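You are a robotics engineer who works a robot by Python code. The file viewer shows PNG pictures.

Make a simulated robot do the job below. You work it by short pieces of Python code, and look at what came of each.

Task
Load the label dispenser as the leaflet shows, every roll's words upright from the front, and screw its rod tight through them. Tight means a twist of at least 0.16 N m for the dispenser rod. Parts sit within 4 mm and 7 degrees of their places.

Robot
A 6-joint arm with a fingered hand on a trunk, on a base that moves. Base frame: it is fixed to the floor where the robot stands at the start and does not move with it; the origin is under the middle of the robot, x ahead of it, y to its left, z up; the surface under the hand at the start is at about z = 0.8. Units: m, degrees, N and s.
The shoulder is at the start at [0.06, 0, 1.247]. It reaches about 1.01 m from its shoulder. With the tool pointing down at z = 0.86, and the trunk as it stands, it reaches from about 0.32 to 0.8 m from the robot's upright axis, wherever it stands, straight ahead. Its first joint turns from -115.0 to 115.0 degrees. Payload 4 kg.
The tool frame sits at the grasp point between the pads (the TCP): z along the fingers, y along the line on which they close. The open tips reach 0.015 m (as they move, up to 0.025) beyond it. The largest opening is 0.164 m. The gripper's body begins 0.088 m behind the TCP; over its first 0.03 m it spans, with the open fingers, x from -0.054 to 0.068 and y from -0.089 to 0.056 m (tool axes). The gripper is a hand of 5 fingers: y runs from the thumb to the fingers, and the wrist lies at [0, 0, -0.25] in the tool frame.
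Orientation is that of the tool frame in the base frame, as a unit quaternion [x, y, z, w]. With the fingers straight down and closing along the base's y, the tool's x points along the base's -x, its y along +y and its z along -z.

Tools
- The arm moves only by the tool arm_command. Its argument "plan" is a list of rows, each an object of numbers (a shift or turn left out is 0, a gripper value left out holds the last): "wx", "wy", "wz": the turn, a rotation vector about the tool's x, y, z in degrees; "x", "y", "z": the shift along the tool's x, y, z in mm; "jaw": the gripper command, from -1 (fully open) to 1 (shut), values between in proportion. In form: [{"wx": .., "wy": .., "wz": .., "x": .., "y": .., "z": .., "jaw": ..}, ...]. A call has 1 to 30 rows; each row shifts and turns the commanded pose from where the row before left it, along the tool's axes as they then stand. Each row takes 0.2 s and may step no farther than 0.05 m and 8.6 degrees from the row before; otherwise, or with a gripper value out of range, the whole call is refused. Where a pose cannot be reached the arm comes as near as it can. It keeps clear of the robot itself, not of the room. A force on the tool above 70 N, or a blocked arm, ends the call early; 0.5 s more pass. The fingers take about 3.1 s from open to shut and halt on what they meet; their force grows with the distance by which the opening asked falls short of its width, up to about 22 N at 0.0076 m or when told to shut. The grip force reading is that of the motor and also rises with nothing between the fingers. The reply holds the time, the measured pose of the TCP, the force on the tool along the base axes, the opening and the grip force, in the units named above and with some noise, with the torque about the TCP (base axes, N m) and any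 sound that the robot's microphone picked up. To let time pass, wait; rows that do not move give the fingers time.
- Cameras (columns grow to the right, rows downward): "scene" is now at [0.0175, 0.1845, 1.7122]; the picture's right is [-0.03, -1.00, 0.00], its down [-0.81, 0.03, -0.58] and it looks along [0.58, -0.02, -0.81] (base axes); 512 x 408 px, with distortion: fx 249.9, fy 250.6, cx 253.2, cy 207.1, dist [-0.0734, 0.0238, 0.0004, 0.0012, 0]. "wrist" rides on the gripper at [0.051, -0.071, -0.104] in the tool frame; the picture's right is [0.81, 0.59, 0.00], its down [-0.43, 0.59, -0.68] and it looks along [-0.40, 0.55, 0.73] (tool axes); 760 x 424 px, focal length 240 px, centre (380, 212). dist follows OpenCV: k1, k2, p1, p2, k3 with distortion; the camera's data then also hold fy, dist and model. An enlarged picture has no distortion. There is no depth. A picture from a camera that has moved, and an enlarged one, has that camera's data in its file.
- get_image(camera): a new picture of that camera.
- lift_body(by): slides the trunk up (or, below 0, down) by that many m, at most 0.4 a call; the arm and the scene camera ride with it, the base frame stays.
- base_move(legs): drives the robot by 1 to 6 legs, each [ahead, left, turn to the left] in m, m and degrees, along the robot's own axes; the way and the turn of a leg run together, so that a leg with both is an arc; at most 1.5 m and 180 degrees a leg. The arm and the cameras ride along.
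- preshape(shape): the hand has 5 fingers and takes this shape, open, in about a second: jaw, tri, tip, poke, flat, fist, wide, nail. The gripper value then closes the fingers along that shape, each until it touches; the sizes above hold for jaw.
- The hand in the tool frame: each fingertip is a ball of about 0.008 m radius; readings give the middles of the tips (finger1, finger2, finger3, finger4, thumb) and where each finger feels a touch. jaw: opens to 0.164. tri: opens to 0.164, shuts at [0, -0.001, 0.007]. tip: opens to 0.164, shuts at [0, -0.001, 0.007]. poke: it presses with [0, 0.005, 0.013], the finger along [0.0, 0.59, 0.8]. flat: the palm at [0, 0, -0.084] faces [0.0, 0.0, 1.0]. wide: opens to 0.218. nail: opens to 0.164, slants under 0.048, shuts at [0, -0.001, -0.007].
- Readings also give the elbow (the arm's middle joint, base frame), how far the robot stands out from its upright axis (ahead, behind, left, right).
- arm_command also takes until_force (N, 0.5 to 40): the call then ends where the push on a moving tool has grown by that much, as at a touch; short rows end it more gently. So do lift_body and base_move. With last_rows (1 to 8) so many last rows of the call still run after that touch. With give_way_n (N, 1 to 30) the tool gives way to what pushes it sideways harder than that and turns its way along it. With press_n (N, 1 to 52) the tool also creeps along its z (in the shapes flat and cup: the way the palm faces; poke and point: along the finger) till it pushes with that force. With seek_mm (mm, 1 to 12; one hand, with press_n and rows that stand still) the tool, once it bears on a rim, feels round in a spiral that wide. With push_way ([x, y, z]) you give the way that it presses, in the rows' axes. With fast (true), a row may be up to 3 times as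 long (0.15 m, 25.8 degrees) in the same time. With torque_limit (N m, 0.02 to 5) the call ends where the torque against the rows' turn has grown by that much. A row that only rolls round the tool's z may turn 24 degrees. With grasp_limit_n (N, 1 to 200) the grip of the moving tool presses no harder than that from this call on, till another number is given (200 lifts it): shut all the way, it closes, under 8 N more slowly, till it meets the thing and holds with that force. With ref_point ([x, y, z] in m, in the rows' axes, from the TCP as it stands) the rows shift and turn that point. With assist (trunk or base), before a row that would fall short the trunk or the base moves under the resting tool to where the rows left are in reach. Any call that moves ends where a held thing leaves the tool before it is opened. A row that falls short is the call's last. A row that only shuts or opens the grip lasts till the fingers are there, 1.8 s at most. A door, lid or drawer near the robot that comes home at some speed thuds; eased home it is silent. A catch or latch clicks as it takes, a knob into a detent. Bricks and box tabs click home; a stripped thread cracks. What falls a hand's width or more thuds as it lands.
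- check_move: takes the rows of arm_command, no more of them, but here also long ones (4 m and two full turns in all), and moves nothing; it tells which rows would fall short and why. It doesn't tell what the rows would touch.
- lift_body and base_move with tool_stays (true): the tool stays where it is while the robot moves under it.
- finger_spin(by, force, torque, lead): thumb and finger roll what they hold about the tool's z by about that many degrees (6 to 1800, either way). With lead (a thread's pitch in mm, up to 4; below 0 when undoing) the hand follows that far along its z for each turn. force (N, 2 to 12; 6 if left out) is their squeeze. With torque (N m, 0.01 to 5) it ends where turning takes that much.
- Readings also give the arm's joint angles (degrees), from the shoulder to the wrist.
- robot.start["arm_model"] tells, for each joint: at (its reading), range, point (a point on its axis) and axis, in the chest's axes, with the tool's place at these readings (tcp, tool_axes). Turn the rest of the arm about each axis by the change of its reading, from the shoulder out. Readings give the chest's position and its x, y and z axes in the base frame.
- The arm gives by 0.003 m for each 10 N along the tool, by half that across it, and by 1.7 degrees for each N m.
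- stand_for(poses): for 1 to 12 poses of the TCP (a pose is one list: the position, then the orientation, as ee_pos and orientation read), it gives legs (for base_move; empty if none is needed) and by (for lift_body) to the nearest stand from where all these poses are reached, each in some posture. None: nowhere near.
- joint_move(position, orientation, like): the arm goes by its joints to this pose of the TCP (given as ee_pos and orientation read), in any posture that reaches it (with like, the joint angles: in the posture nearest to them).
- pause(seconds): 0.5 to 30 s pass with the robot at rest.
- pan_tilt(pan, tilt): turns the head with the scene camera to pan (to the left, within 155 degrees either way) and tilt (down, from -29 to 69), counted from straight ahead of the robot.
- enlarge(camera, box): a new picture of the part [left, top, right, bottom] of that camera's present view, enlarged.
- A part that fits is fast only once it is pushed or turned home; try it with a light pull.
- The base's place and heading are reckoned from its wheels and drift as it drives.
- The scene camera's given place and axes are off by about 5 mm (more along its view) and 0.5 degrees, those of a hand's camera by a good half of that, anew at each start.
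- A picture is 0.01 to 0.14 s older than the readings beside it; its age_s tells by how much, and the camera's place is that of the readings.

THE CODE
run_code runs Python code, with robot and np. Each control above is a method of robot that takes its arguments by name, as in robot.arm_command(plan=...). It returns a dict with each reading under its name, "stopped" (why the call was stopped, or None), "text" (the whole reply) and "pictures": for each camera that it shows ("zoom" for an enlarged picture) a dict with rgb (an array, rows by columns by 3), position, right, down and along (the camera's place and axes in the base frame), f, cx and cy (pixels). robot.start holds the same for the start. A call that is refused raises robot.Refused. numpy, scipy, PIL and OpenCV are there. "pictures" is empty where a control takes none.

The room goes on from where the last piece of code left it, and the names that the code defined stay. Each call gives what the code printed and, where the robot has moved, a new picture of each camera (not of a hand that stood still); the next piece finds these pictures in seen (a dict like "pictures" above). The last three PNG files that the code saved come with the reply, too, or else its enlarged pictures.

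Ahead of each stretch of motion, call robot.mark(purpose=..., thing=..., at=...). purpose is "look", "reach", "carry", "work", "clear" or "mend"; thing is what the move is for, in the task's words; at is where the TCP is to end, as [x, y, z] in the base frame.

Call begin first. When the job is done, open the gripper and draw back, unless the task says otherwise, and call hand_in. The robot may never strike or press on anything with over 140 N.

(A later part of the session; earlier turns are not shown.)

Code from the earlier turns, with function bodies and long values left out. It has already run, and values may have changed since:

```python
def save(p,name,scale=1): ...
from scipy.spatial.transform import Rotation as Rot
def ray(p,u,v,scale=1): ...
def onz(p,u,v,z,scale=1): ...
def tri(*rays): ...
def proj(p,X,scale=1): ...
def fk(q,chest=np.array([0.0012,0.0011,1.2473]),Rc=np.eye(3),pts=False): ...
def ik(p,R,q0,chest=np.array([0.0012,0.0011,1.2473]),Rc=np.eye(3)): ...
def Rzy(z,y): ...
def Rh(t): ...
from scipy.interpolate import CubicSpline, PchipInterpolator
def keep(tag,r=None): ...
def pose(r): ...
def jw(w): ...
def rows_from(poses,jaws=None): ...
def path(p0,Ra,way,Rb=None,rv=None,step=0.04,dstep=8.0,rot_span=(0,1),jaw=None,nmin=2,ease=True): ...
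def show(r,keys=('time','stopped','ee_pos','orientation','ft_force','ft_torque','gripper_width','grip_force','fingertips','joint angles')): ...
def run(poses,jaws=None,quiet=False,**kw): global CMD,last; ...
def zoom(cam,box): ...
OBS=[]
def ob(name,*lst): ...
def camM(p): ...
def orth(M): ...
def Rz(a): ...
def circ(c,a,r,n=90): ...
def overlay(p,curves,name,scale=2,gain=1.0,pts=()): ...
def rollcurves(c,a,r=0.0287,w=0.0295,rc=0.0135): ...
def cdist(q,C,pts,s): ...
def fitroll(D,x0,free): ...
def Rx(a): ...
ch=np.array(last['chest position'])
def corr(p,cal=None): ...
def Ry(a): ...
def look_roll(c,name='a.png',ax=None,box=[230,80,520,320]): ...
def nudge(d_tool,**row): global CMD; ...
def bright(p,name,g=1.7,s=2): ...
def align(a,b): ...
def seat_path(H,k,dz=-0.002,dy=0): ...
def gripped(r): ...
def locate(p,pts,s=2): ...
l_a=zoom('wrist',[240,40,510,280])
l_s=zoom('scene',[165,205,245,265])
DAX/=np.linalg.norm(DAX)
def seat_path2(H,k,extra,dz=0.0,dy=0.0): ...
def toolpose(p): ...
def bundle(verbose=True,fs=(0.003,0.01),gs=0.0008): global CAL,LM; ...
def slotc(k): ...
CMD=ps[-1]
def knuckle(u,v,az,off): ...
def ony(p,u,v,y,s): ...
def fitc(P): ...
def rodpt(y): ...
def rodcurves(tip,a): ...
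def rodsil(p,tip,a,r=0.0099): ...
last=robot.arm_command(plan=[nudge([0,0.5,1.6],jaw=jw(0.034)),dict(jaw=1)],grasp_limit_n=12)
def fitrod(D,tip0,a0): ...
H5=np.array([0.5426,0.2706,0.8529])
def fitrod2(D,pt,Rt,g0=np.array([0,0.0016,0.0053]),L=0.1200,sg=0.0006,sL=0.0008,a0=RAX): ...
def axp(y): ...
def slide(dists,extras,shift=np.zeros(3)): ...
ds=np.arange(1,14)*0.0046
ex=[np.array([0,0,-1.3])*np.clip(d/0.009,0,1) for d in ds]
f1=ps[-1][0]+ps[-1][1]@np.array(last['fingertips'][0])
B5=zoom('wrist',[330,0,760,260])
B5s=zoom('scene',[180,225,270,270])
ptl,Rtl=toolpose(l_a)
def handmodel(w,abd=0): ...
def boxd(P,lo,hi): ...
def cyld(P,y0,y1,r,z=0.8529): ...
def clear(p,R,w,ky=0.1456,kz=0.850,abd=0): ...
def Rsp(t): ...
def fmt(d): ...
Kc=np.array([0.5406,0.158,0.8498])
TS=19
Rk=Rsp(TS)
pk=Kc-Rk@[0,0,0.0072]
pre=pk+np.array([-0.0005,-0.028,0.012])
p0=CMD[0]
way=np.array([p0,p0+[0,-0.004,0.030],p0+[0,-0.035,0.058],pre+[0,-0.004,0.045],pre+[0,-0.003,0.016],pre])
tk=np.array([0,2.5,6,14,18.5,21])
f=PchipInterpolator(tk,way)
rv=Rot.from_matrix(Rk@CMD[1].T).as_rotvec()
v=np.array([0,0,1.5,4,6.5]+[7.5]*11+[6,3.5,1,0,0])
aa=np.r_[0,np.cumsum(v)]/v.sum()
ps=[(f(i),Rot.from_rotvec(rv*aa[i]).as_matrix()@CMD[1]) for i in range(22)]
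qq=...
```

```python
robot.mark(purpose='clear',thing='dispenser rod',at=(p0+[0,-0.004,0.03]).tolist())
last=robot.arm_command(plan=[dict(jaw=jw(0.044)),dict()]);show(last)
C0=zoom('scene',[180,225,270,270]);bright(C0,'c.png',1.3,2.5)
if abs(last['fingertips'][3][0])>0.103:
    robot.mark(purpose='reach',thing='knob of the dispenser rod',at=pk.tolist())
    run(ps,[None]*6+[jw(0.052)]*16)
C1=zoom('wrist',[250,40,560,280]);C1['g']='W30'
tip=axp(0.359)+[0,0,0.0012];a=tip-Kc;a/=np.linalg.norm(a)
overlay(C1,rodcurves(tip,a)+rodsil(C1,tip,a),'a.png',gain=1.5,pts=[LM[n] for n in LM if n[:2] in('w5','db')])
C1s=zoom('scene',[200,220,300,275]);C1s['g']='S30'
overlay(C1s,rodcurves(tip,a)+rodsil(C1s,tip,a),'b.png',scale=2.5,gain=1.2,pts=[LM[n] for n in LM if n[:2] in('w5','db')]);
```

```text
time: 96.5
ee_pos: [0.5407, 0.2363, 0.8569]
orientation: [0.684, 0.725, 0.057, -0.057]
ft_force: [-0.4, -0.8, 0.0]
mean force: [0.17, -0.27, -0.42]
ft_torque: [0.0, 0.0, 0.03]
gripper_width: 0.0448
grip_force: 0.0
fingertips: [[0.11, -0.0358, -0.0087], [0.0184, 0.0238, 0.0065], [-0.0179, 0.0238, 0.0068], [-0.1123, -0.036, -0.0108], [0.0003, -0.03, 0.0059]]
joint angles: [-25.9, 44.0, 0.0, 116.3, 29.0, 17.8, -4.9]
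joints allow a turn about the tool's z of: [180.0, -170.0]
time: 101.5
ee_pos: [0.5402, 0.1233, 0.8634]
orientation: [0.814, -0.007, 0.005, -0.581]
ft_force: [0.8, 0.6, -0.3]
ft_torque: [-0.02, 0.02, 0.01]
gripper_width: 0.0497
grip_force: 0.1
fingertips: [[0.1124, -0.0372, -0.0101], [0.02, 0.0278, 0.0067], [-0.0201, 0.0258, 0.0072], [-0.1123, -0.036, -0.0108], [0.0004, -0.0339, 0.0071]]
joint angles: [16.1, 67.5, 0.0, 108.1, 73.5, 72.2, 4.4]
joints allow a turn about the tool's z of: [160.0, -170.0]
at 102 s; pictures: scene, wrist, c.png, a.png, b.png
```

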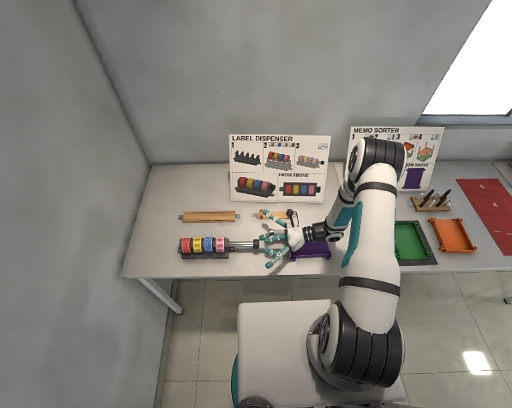

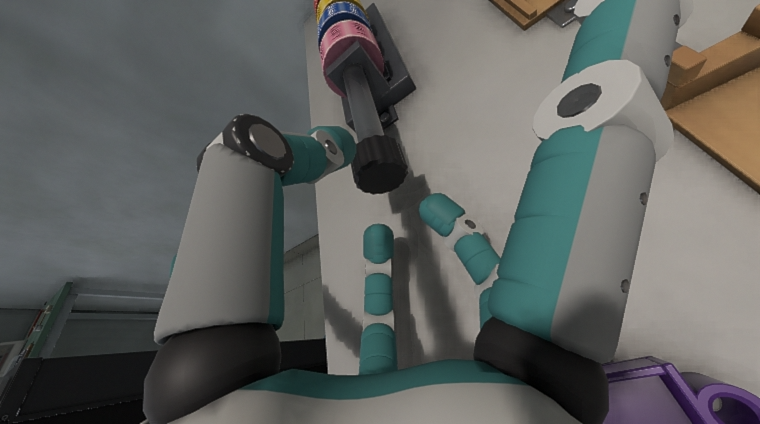

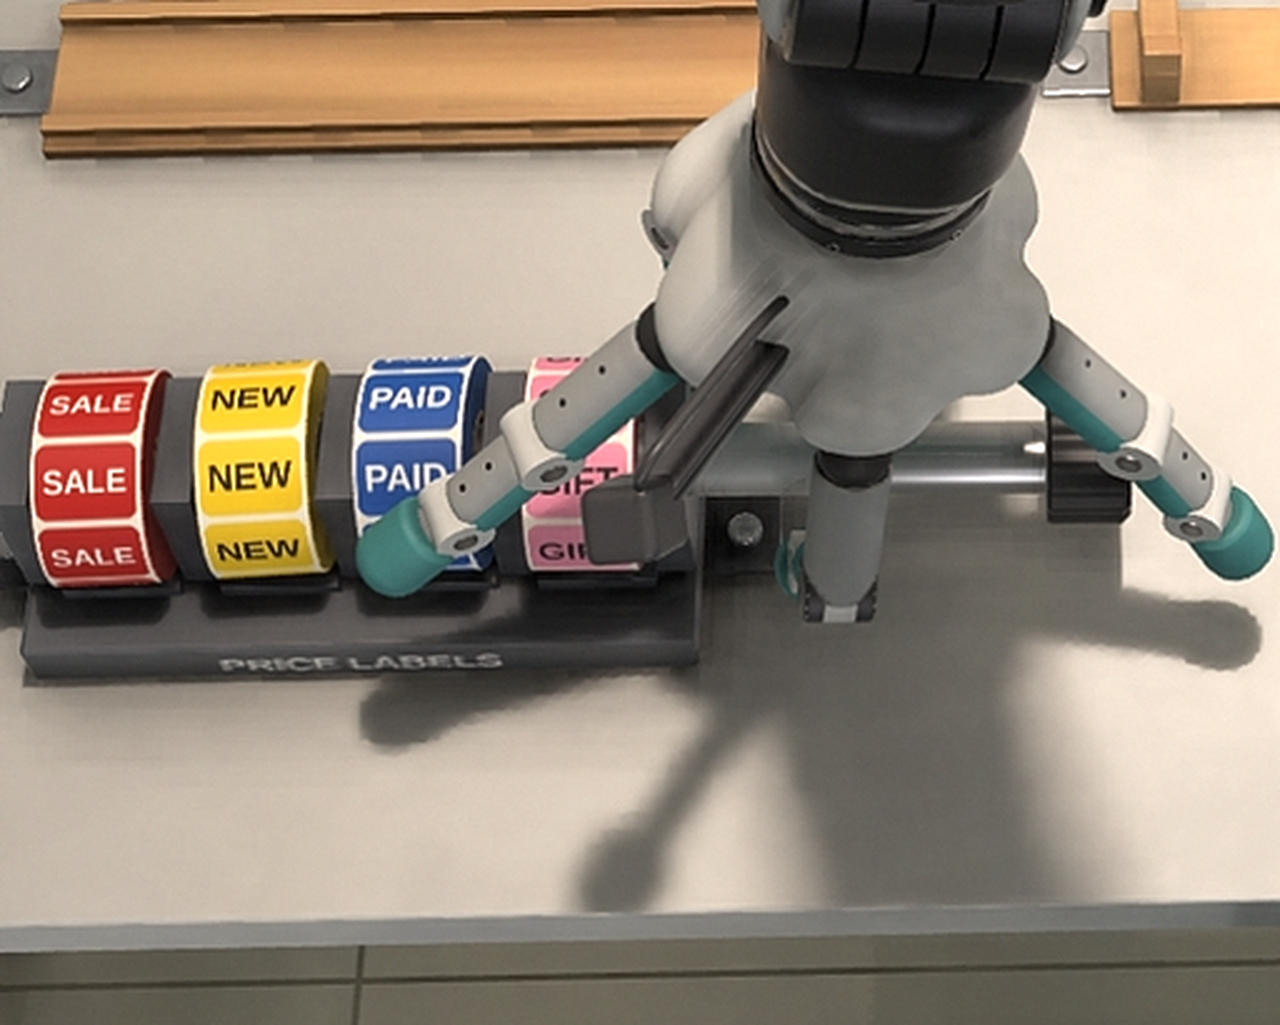

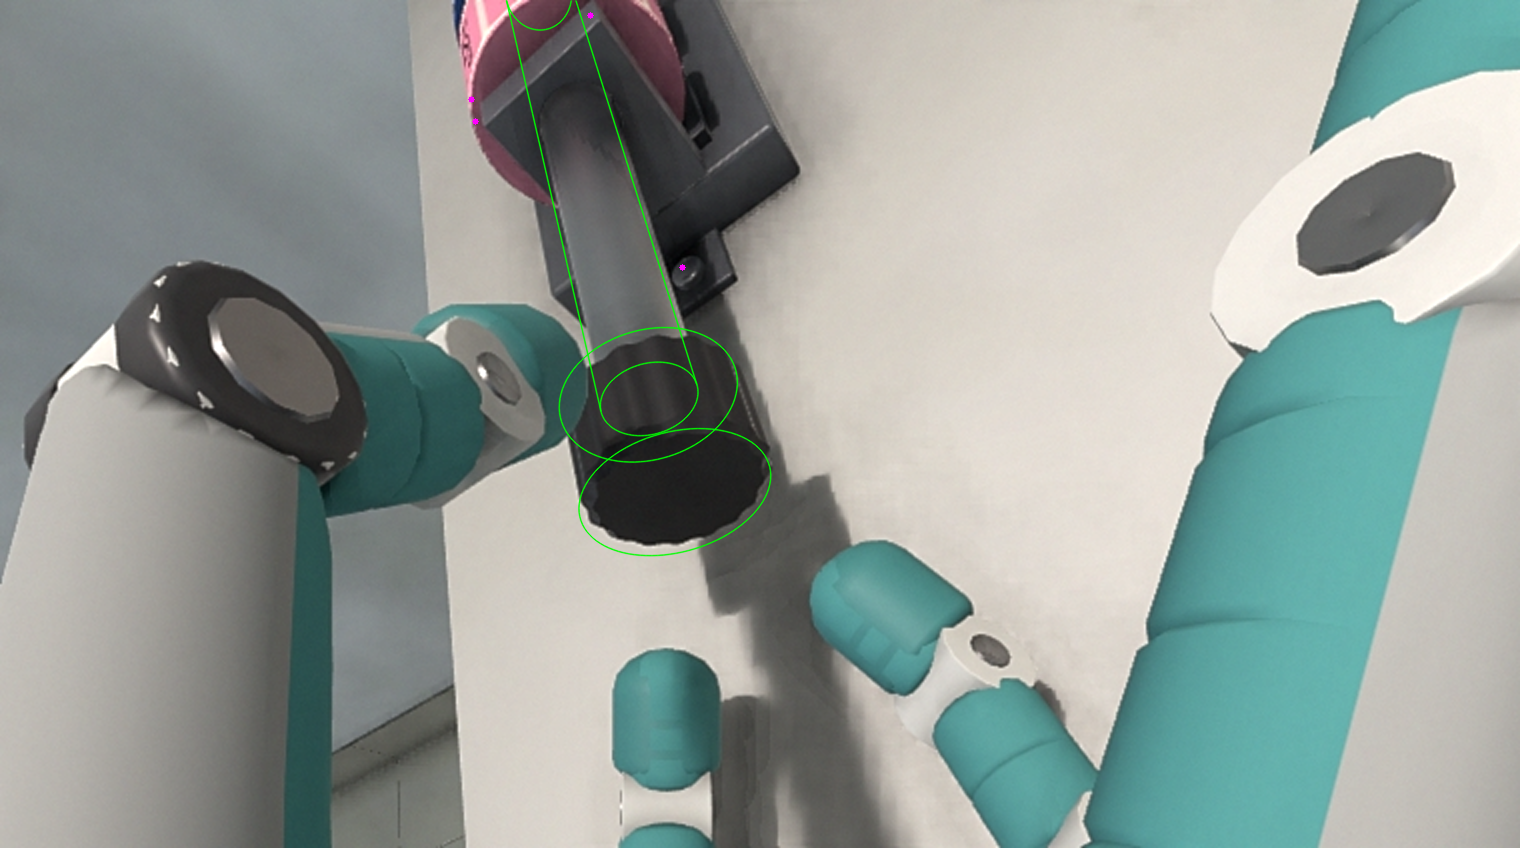

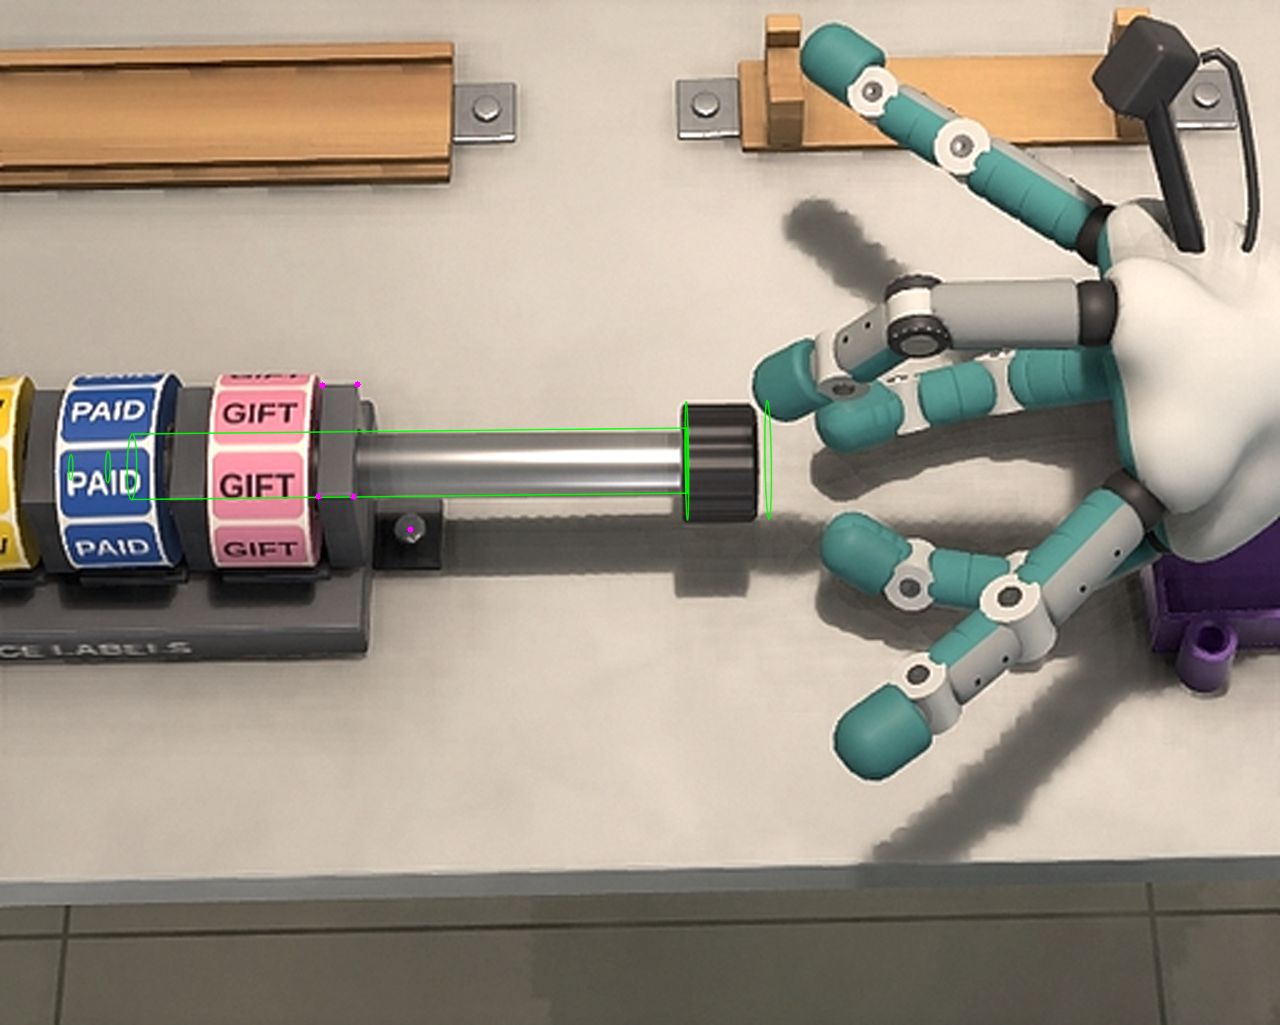

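```python
locate(C1,[('w5fr',600,20),('w5nr',483,126),('dbR',689,270)],2);OBS[-3:]=[]
locate(C1s,[('w5fr',358,385),('w5nr',354,497),('dbR',410,529),('tbR',486,107)],2.5);OBS[-4:]=[]
Kr,e=tri(ray(corr(C1),673,489,2),ray(corr(C1s),757,462,2.5));print('knob rear',Kr,e,(Kr-axp(Kr[1]))*1000)
Kf=onz(corr(C1s),683,463,Kr[2],2.5);print('front',Kf)
pt,Rt=toolpose(C1);print(pt,last['ee_pos'],CMD[0],np.degrees(Rot.from_matrix(Rt@CMD[1].T).as_rotvec()))
Kc=(Kr+Kf)/2;Kc[0]=Kr[0]+0.0002;Kc[2]=Kr[2]+0.0003
pk=Kc-Rk@[0,0,0.0072];print(Kc,pk,fmt(clear(pk,Rk,0.05,Kr[1],Kc[2])))
```

```text
offset [-0.7595  0.4751  1.3836] [0.1032 0.0557 0.0384] res [-0.4  0.1  0.2 -0.2 -0.   0.1]
offset [0.2808 0.274  0.0006] [ 0.0559  0.0183 -0.126 ] res [-0.2 -0.  -0.3 -0.3  0.1 -0.   0.3  0.6]
knob rear [0.539  0.1492 0.8503] [0.0143 0.0143] [-1.4494  0.     -2.6186]
front [0.5397 0.1719 0.8503]
[0.5405 0.1219 0.8643] [0.5402, 0.1233, 0.8634] [0.54   0.1232 0.8641] [-0.0567  0.0768 -0.0744]
[0.5392 0.1605 0.8506] [0.5391 0.1537 0.8529] {'table': 9, 'purple': 12, 'walls': 91, 'base': 105, 'rolls': 102, 'knob': 3, 'rod': 11}
at 102 s; pictures: none, as the robot has not moved
```

```python
TS=17;Rk=Rsp(TS);pk=Kc-Rk@[0,0,0.0066]
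est=(pt+np.array(last['ee_pos']))/2;off=est-CMD[0];print(off)
ps=path(*CMD,[pk-off+[0,-0.018,0.003],pk-off],Rk,step=0.009)
for p,R in ps: print(p.round(4),fmt(clear(p+off,R,0.05,Kr[1],Kc[2])))
robot.mark(purpose='reach',thing='knob of the dispenser rod',at=pk.tolist())
run(ps,until_force=4)
def knobcurves(Kc,a=DAX): return [circ(Kc+a*0.01135,a,0.0178),circ(Kc-a*0.01135,a,0.0178)]
C2=zoom('wrist',[250,60,520,290]);C2['g']='W31';pt,Rt=toolpose(C2);print(pt,Rt.T@(Kc-pt))
overlay(C2,knobcurves(Kc),'a.png',gain=1.5,pts=[LM[n] for n in LM if n[:2] in('w5','db')]+[pt+Rt@np.array(t) for t in last['fingertips']])
C2s=zoom('scene',[225,228,285,265]);C2s['g']='S31'
overlay(C2s,knobcurves(Kc),'b.png',scale=2.5,gain=1.2,pts=[pt+Rt@np.array(t) for t in last['fingertips']]);
```

```text
[ 0.0004 -0.0006 -0.0003]
[0.54   0.1232 0.8641] {'table': 20, 'purple': 16, 'walls': 124, 'base': 138, 'rolls': 134, 'knob': 17, 'rod': 22}
[0.5395 0.1266 0.8614] {'table': 17, 'purple': 13, 'walls': 120, 'base': 134, 'rolls': 130, 'knob': 13, 'rod': 20}
[0.5388 0.1337 0.857 ] {'table': 12, 'purple': 7, 'walls': 113, 'base': 126, 'rolls': 123, 'knob': 8, 'rod': 16}
[0.5387 0.1422 0.8544] {'table': 9, 'purple': 5, 'walls': 104, 'base': 117, 'rolls': 115, 'knob': 5, 'rod': 12}
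[0.5387 0.1505 0.853 ] {'table': 8, 'purple': 7, 'walls': 96, 'base': 110, 'rolls': 107, 'knob': 3, 'rod': 11}
[0.5387 0.1548 0.8528] {'table': 7, 'purple': 8, 'walls': 92, 'base': 106, 'rolls': 102, 'knob': 3, 'rod': 11}
time: 103.3
ee_pos: [0.539, 0.1551, 0.8512]
orientation: [0.804, -0.005, 0.006, -0.594]
ft_force: [-0.5, 0.2, 0.7]
ft_torque: [0.0, -0.03, 0.01]
gripper_width: 0.0497
grip_force: 0.0
fingertips: [[0.1124, -0.0372, -0.0101], [0.02, 0.0278, 0.0067], [-0.0201, 0.0258, 0.0072], [-0.1123, -0.036, -0.0108], [0.0004, -0.0339, 0.0071]]
joint angles: [12.1, 70.4, 0.0, 107.0, 78.1, 73.5, 2.5]
joints allow a turn about the tool's z of: [170.0, -170.0]
[0.539  0.1556 0.8519] [ 0.0001 -0.0002  0.0051]
at 103 s; pictures: scene, wrist, a.png, b.png
```

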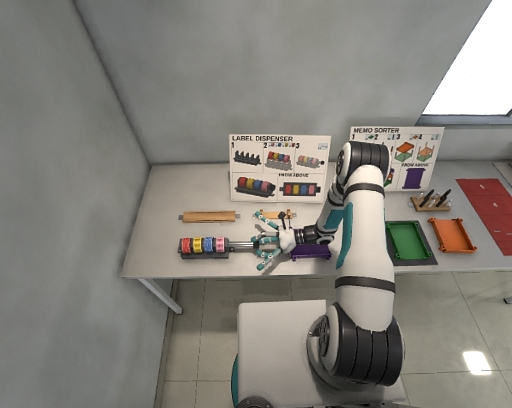

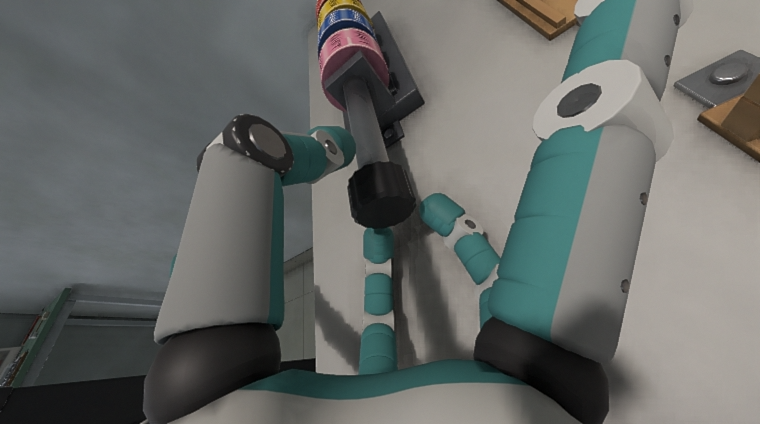

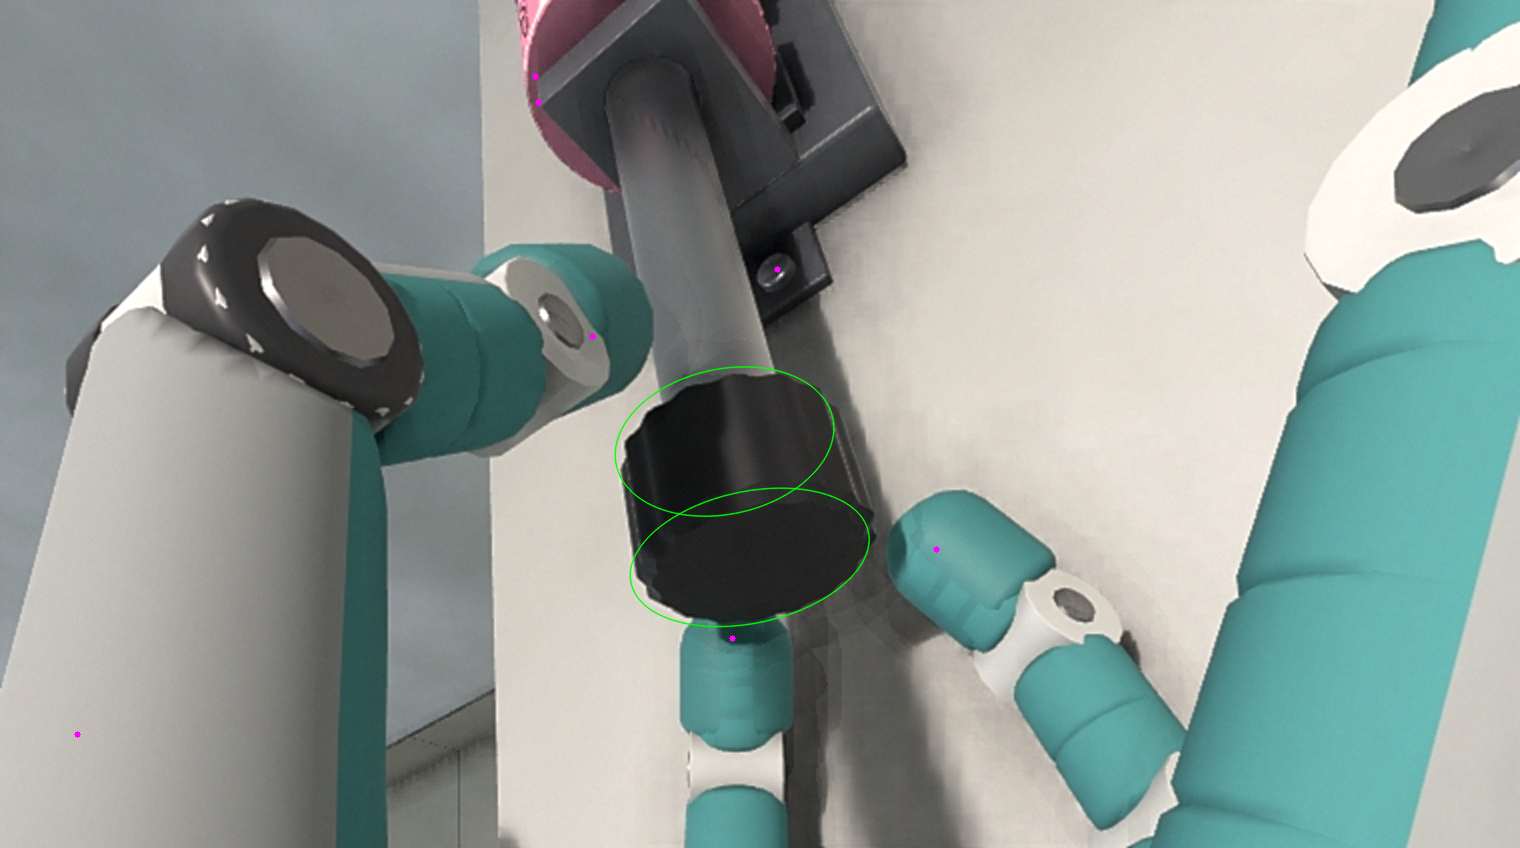

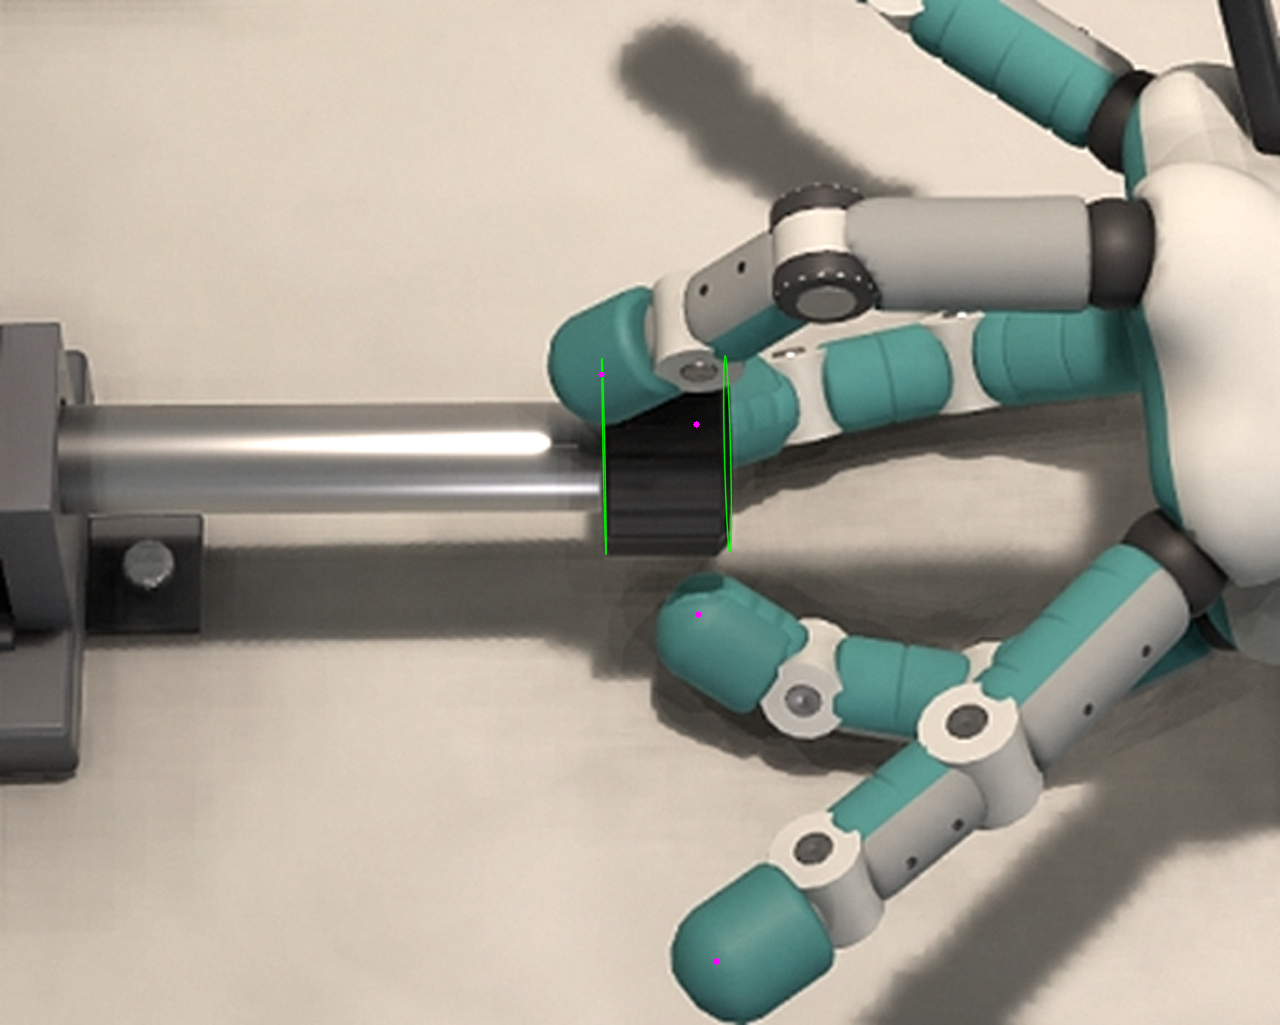

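```python
robot.mark(purpose='reach',thing='knob of the dispenser rod',at=pk.tolist())
last=robot.arm_command(plan=[nudge([0.3,0,-1.2],jaw=jw(0.046)),dict(jaw=1)],grasp_limit_n=10);show(last)
C3=zoom('wrist',[250,60,520,290]);C3['g']='W32';pt,Rt=toolpose(C3);print(pt,Rt.T@(Kc-pt))
overlay(C3,knobcurves(Kc),'a.png',gain=1.5,pts=[LM[n] for n in LM if n[:2] in('w5','db')]+[pt+Rt@np.array(t) for t in last['fingertips']])
C3s=zoom('scene',[225,228,285,265]);C3s['g']='S32'
overlay(C3s,knobcurves(Kc),'b.png',scale=2.5,gain=1.2,pts=[pt+Rt@np.array(t) for t in last['fingertips']]);
```

```text
time: 104.5
ee_pos: [0.539, 0.1544, 0.8516]
orientation: [0.804, -0.005, 0.006, -0.595]
ft_force: [-0.4, 0.6, -0.1]
ft_torque: [0.08, -0.02, 0.02]
gripper_width: 0.0317
grip_force: 9.8
fingertips: [[0.1076, -0.0348, -0.0059], [0.0153, 0.0208, 0.0067], [-0.0145, 0.0198, 0.0065], [-0.1102, -0.0365, -0.0077], [0.0001, -0.0227, 0.0063]]
touch: [-, [0.0115, 0.0168, 0.005], [-0.0116, 0.0164, 0.005], -, [-0.0006, -0.0177, 0.0073]]
joint angles: [12.3, 70.4, 0.0, 107.0, 77.9, 73.6, 2.5]
joints allow a turn about the tool's z of: [170.0, -170.0]
[0.5382 0.1546 0.8521] [ 0.0009 -0.0003  0.0061]
at 104 s; pictures: scene, wrist, a.png, b.png
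```

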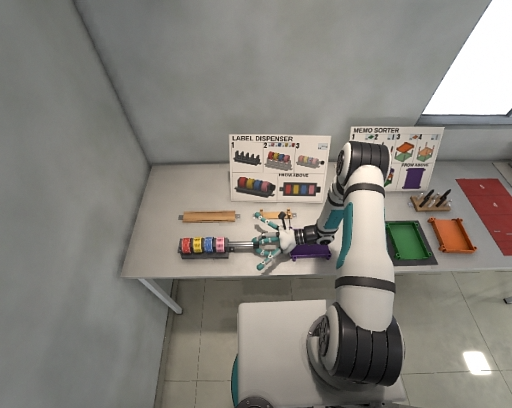

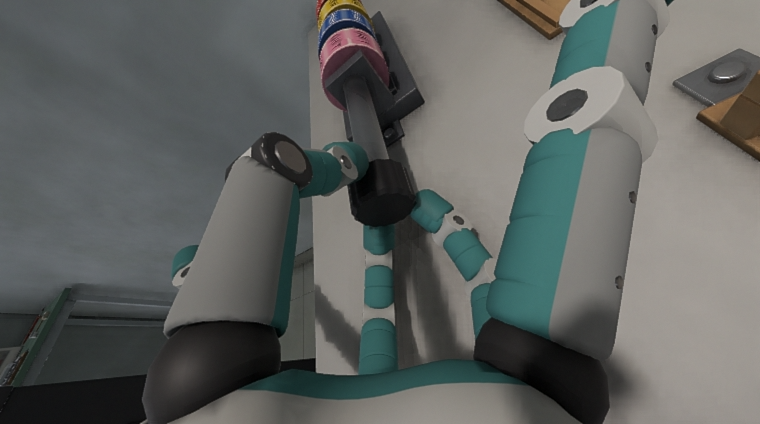

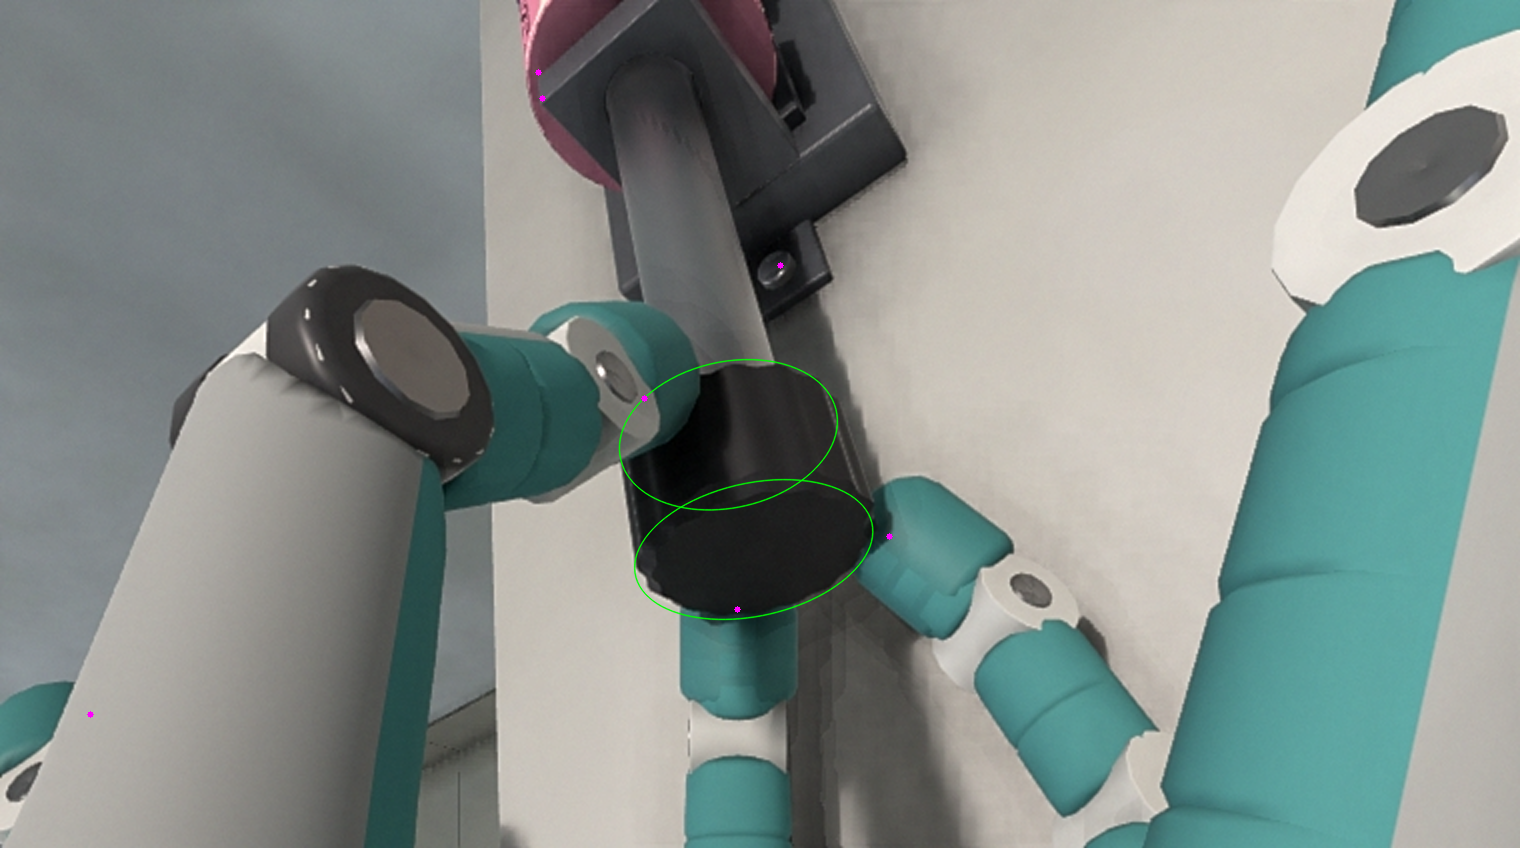

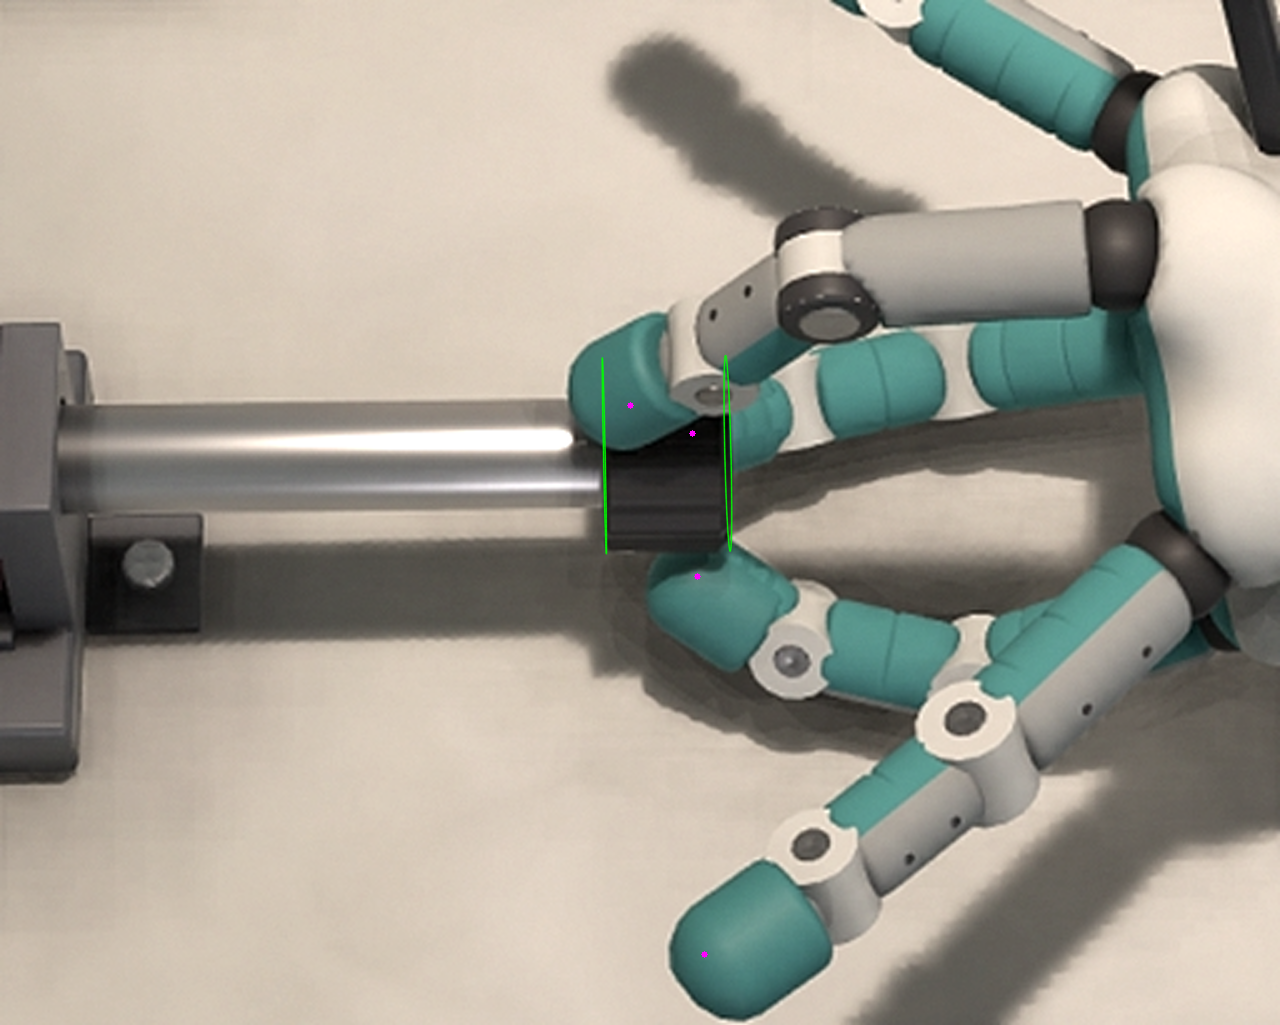

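```python
sh=np.array([0.0010,0,0.0012])
ds=np.r_[np.arange(1,17)*0.0049,0.0784+np.arange(1,9)*0.0018]
ps=[CMD]+[(CMD[0]+sh*min(1,d/0.009)+DAX*d,CMD[1]) for d in ds]
robot.mark(purpose='work',thing='dispenser rod',at=(CMD[0]+DAX*0.089).tolist())
run(ps,until_force=5)
def knobview(tag):
    global KW,KS
    KW=zoom('wrist',[270,90,500,270]);KW['g']='W'+tag;bright(KW,'a.png',2.0)
    KS=zoom('scene',[210,232,254,262]);KS['g']='S'+tag
    cur=[np.array([axp(0.2706-d)+[-0.026,0,0],axp(0.2706-d)+[0.026,0,0]]) for d in (0,0.005,0.010,0.0227)]
    overlay(KS,cur,'b.png',scale=2.5,gain=1.4,pts=[LM[n] for n in ('w5fr','w5nr')])
knobview('33')
KA=zoom('scene',[172,228,252,268]);bright(KA,'c.png',1.3,2.5)
```

```text
STOPPED stopped in row 15: the force on the tool changed by as much as was asked; the commanded pose now lies on the row's line, as far along as the tool got
time: 107.9
ee_pos: [0.542, 0.2163, 0.8542]
orientation: [0.803, -0.006, 0.006, -0.596]
ft_force: [-0.1, 0.1, 1.6]
ft_torque: [0.06, 0.01, 0.03]
gripper_width: 0.032
grip_force: 9.7
fingertips: [[0.0887, -0.0283, 0.0048], [0.0153, 0.0208, 0.0067], [-0.0145, 0.0198, 0.0065], [-0.0906, -0.0297, 0.0056], [0.0001, -0.0227, 0.0063]]
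touch: [-, [0.0124, 0.0157, 0.0049], [-0.0115, 0.0147, 0.0051], -, [-0.0003, -0.0169, 0.008]]
joint angles: [3.4, 70.0, 0.0, 108.2, 87.0, 73.2, 1.7]
joints allow a turn about the tool's z of: [170.0, -170.0]
stopped in row 15: the force on the tool changed by as much as was asked; the commanded pose now lies on the row's line, as far along as the tool got
at 110 s; pictures: scene, wrist, a.png, b.png, c.png
```

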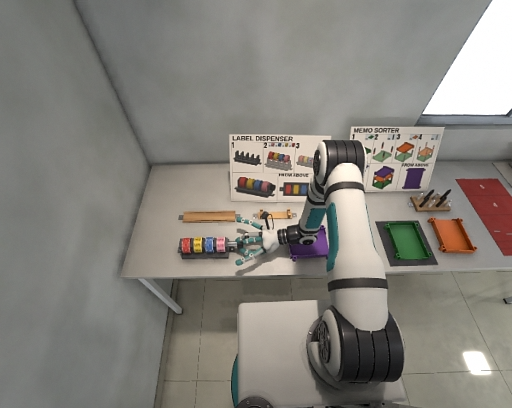

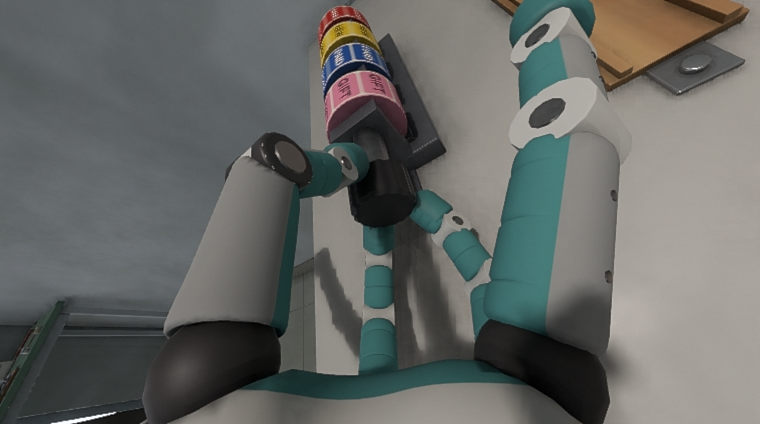

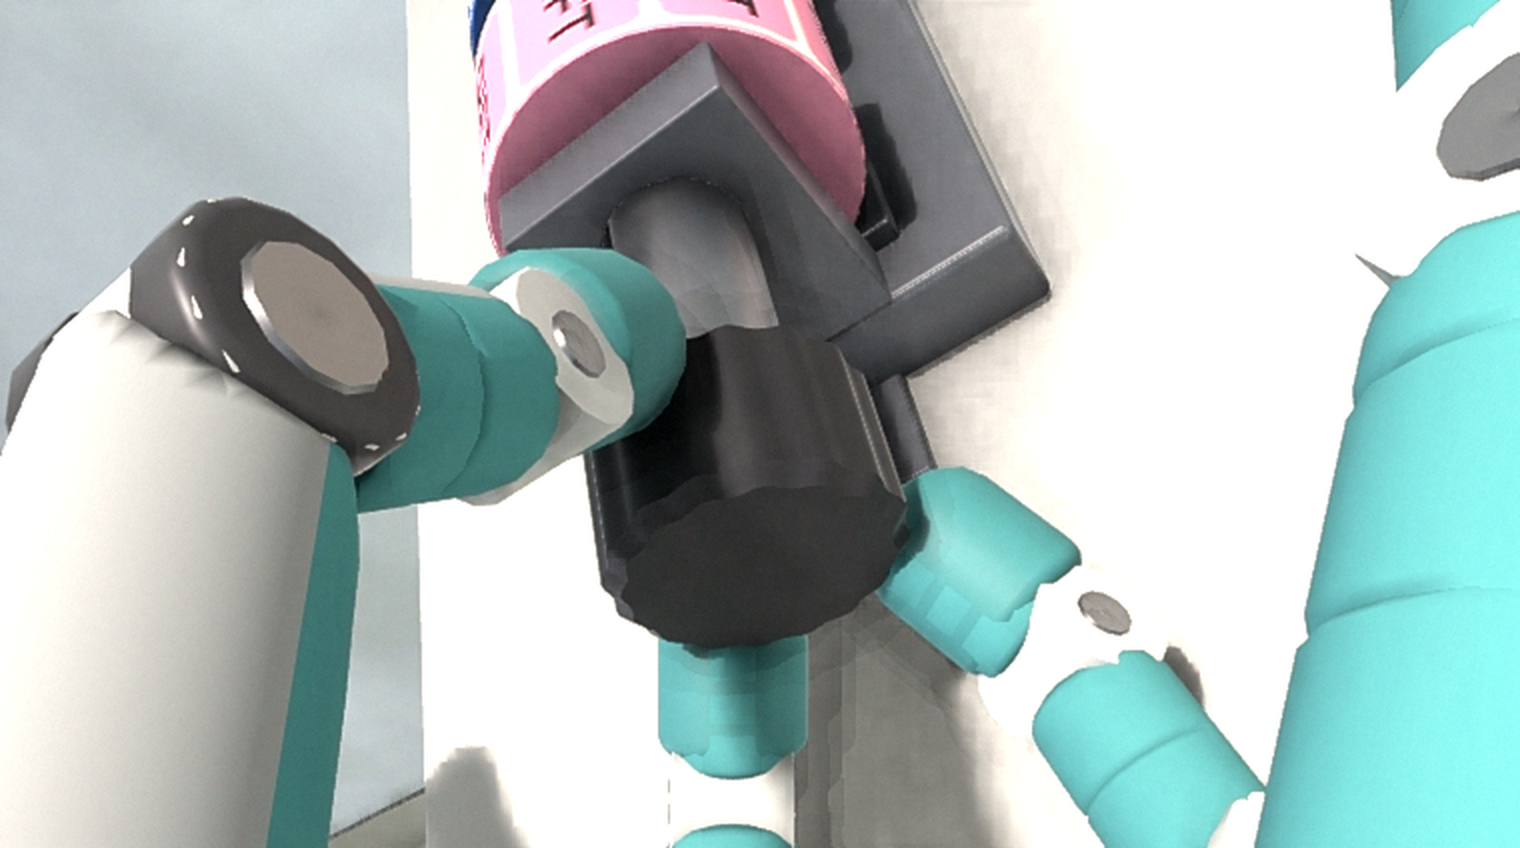

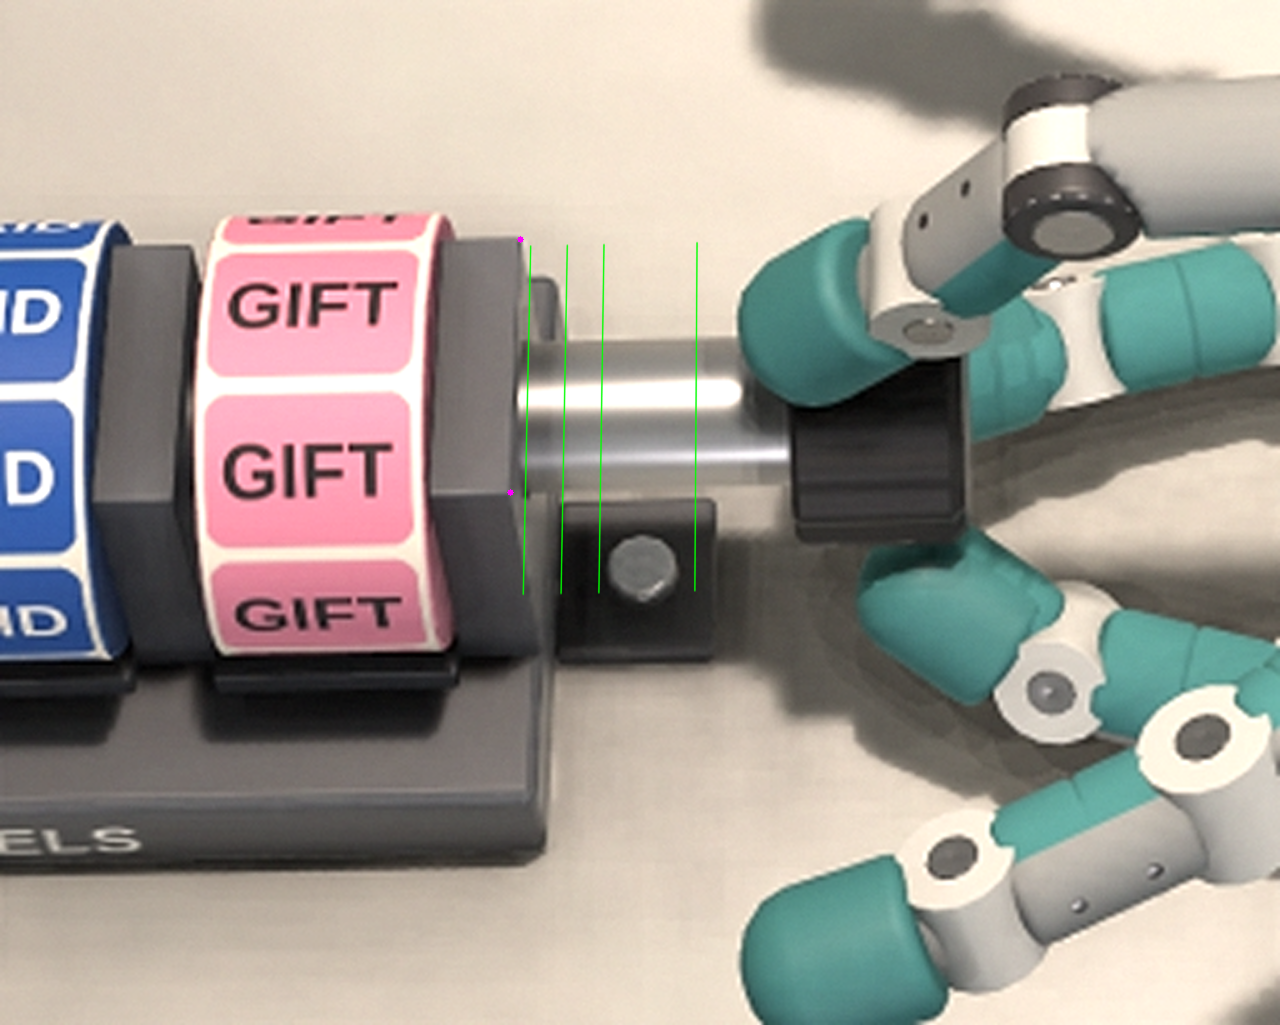

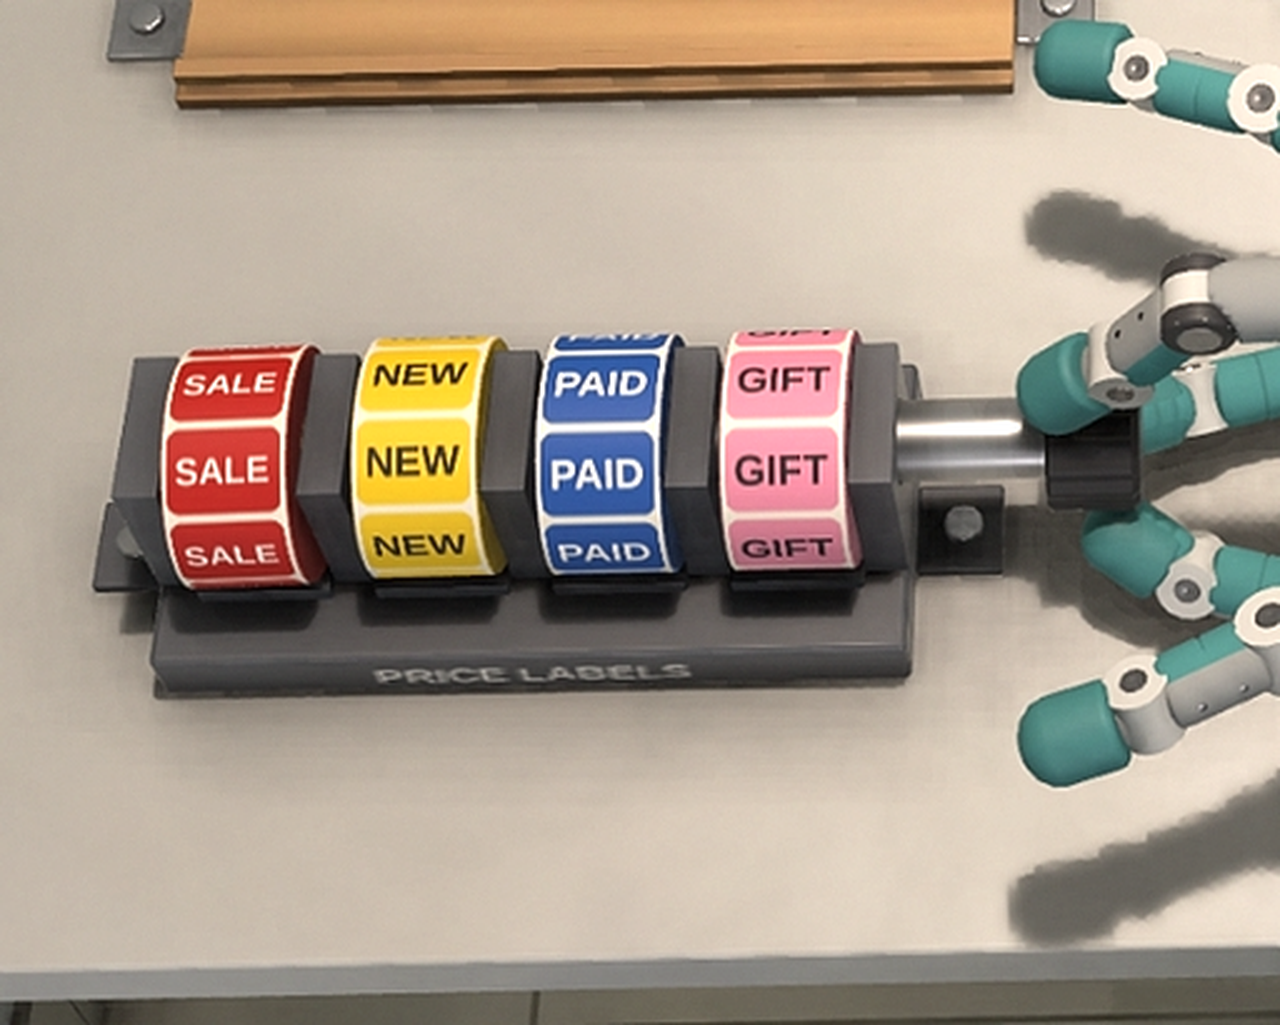

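```python
KIN=np.array([0,-0.0005,0.0062])
def screwpath(ds,angs,sh=np.zeros(3)):
    K=CMD[0]+CMD[1]@KIN;ps=[CMD]
    for i,(d,a_) in enumerate(zip(ds,angs)):
        E=Rot.from_rotvec(DAX*np.radians(a_)).as_matrix();ps.append((K+sh*min(1,(i+1)/2)+DAX*d+E@(CMD[0]-K),E@CMD[1]))
    return ps
ds=np.arange(1,9)*0.001
ps=screwpath(ds,[-2,-4,-6,-8,-8,-6,-3,0],np.array([0,0,0.0003]))
print([fmt(clear(p,R,0.033,0.2,0.853))['table'] for p,R in ps])
robot.mark(purpose='work',thing='dispenser rod',at=(CMD[0]+DAX*0.027).tolist())
run(ps,until_force=8)
knobview('34')
```

```text
[13, 12, 11, 10, 9, 9, 10, 11, 13]
time: 112.2
ee_pos: [0.5426, 0.2225, 0.8547]
orientation: [0.801, -0.004, 0.005, -0.598]
ft_force: [-0.6, -2.5, 2.9]
ft_torque: [0.13, -0.04, 0.04]
gripper_width: 0.0329
grip_force: 9.7
fingertips: [[0.0887, -0.0283, 0.0048], [0.0147, 0.0216, 0.0057], [-0.0145, 0.0198, 0.0065], [-0.0895, -0.0292, 0.0054], [0.0001, -0.0227, 0.0063]]
touch: [-, [0.0121, 0.016, 0.0047], [-0.0115, 0.0147, 0.0042], -, [0.0001, -0.0174, 0.0083]]
joint angles: [2.5, 70.3, 0.0, 107.8, 87.7, 73.6, 1.7]
joints allow a turn about the tool's z of: [170.0, -170.0]
at 112 s; pictures: scene, wrist, a.png, b.png
```

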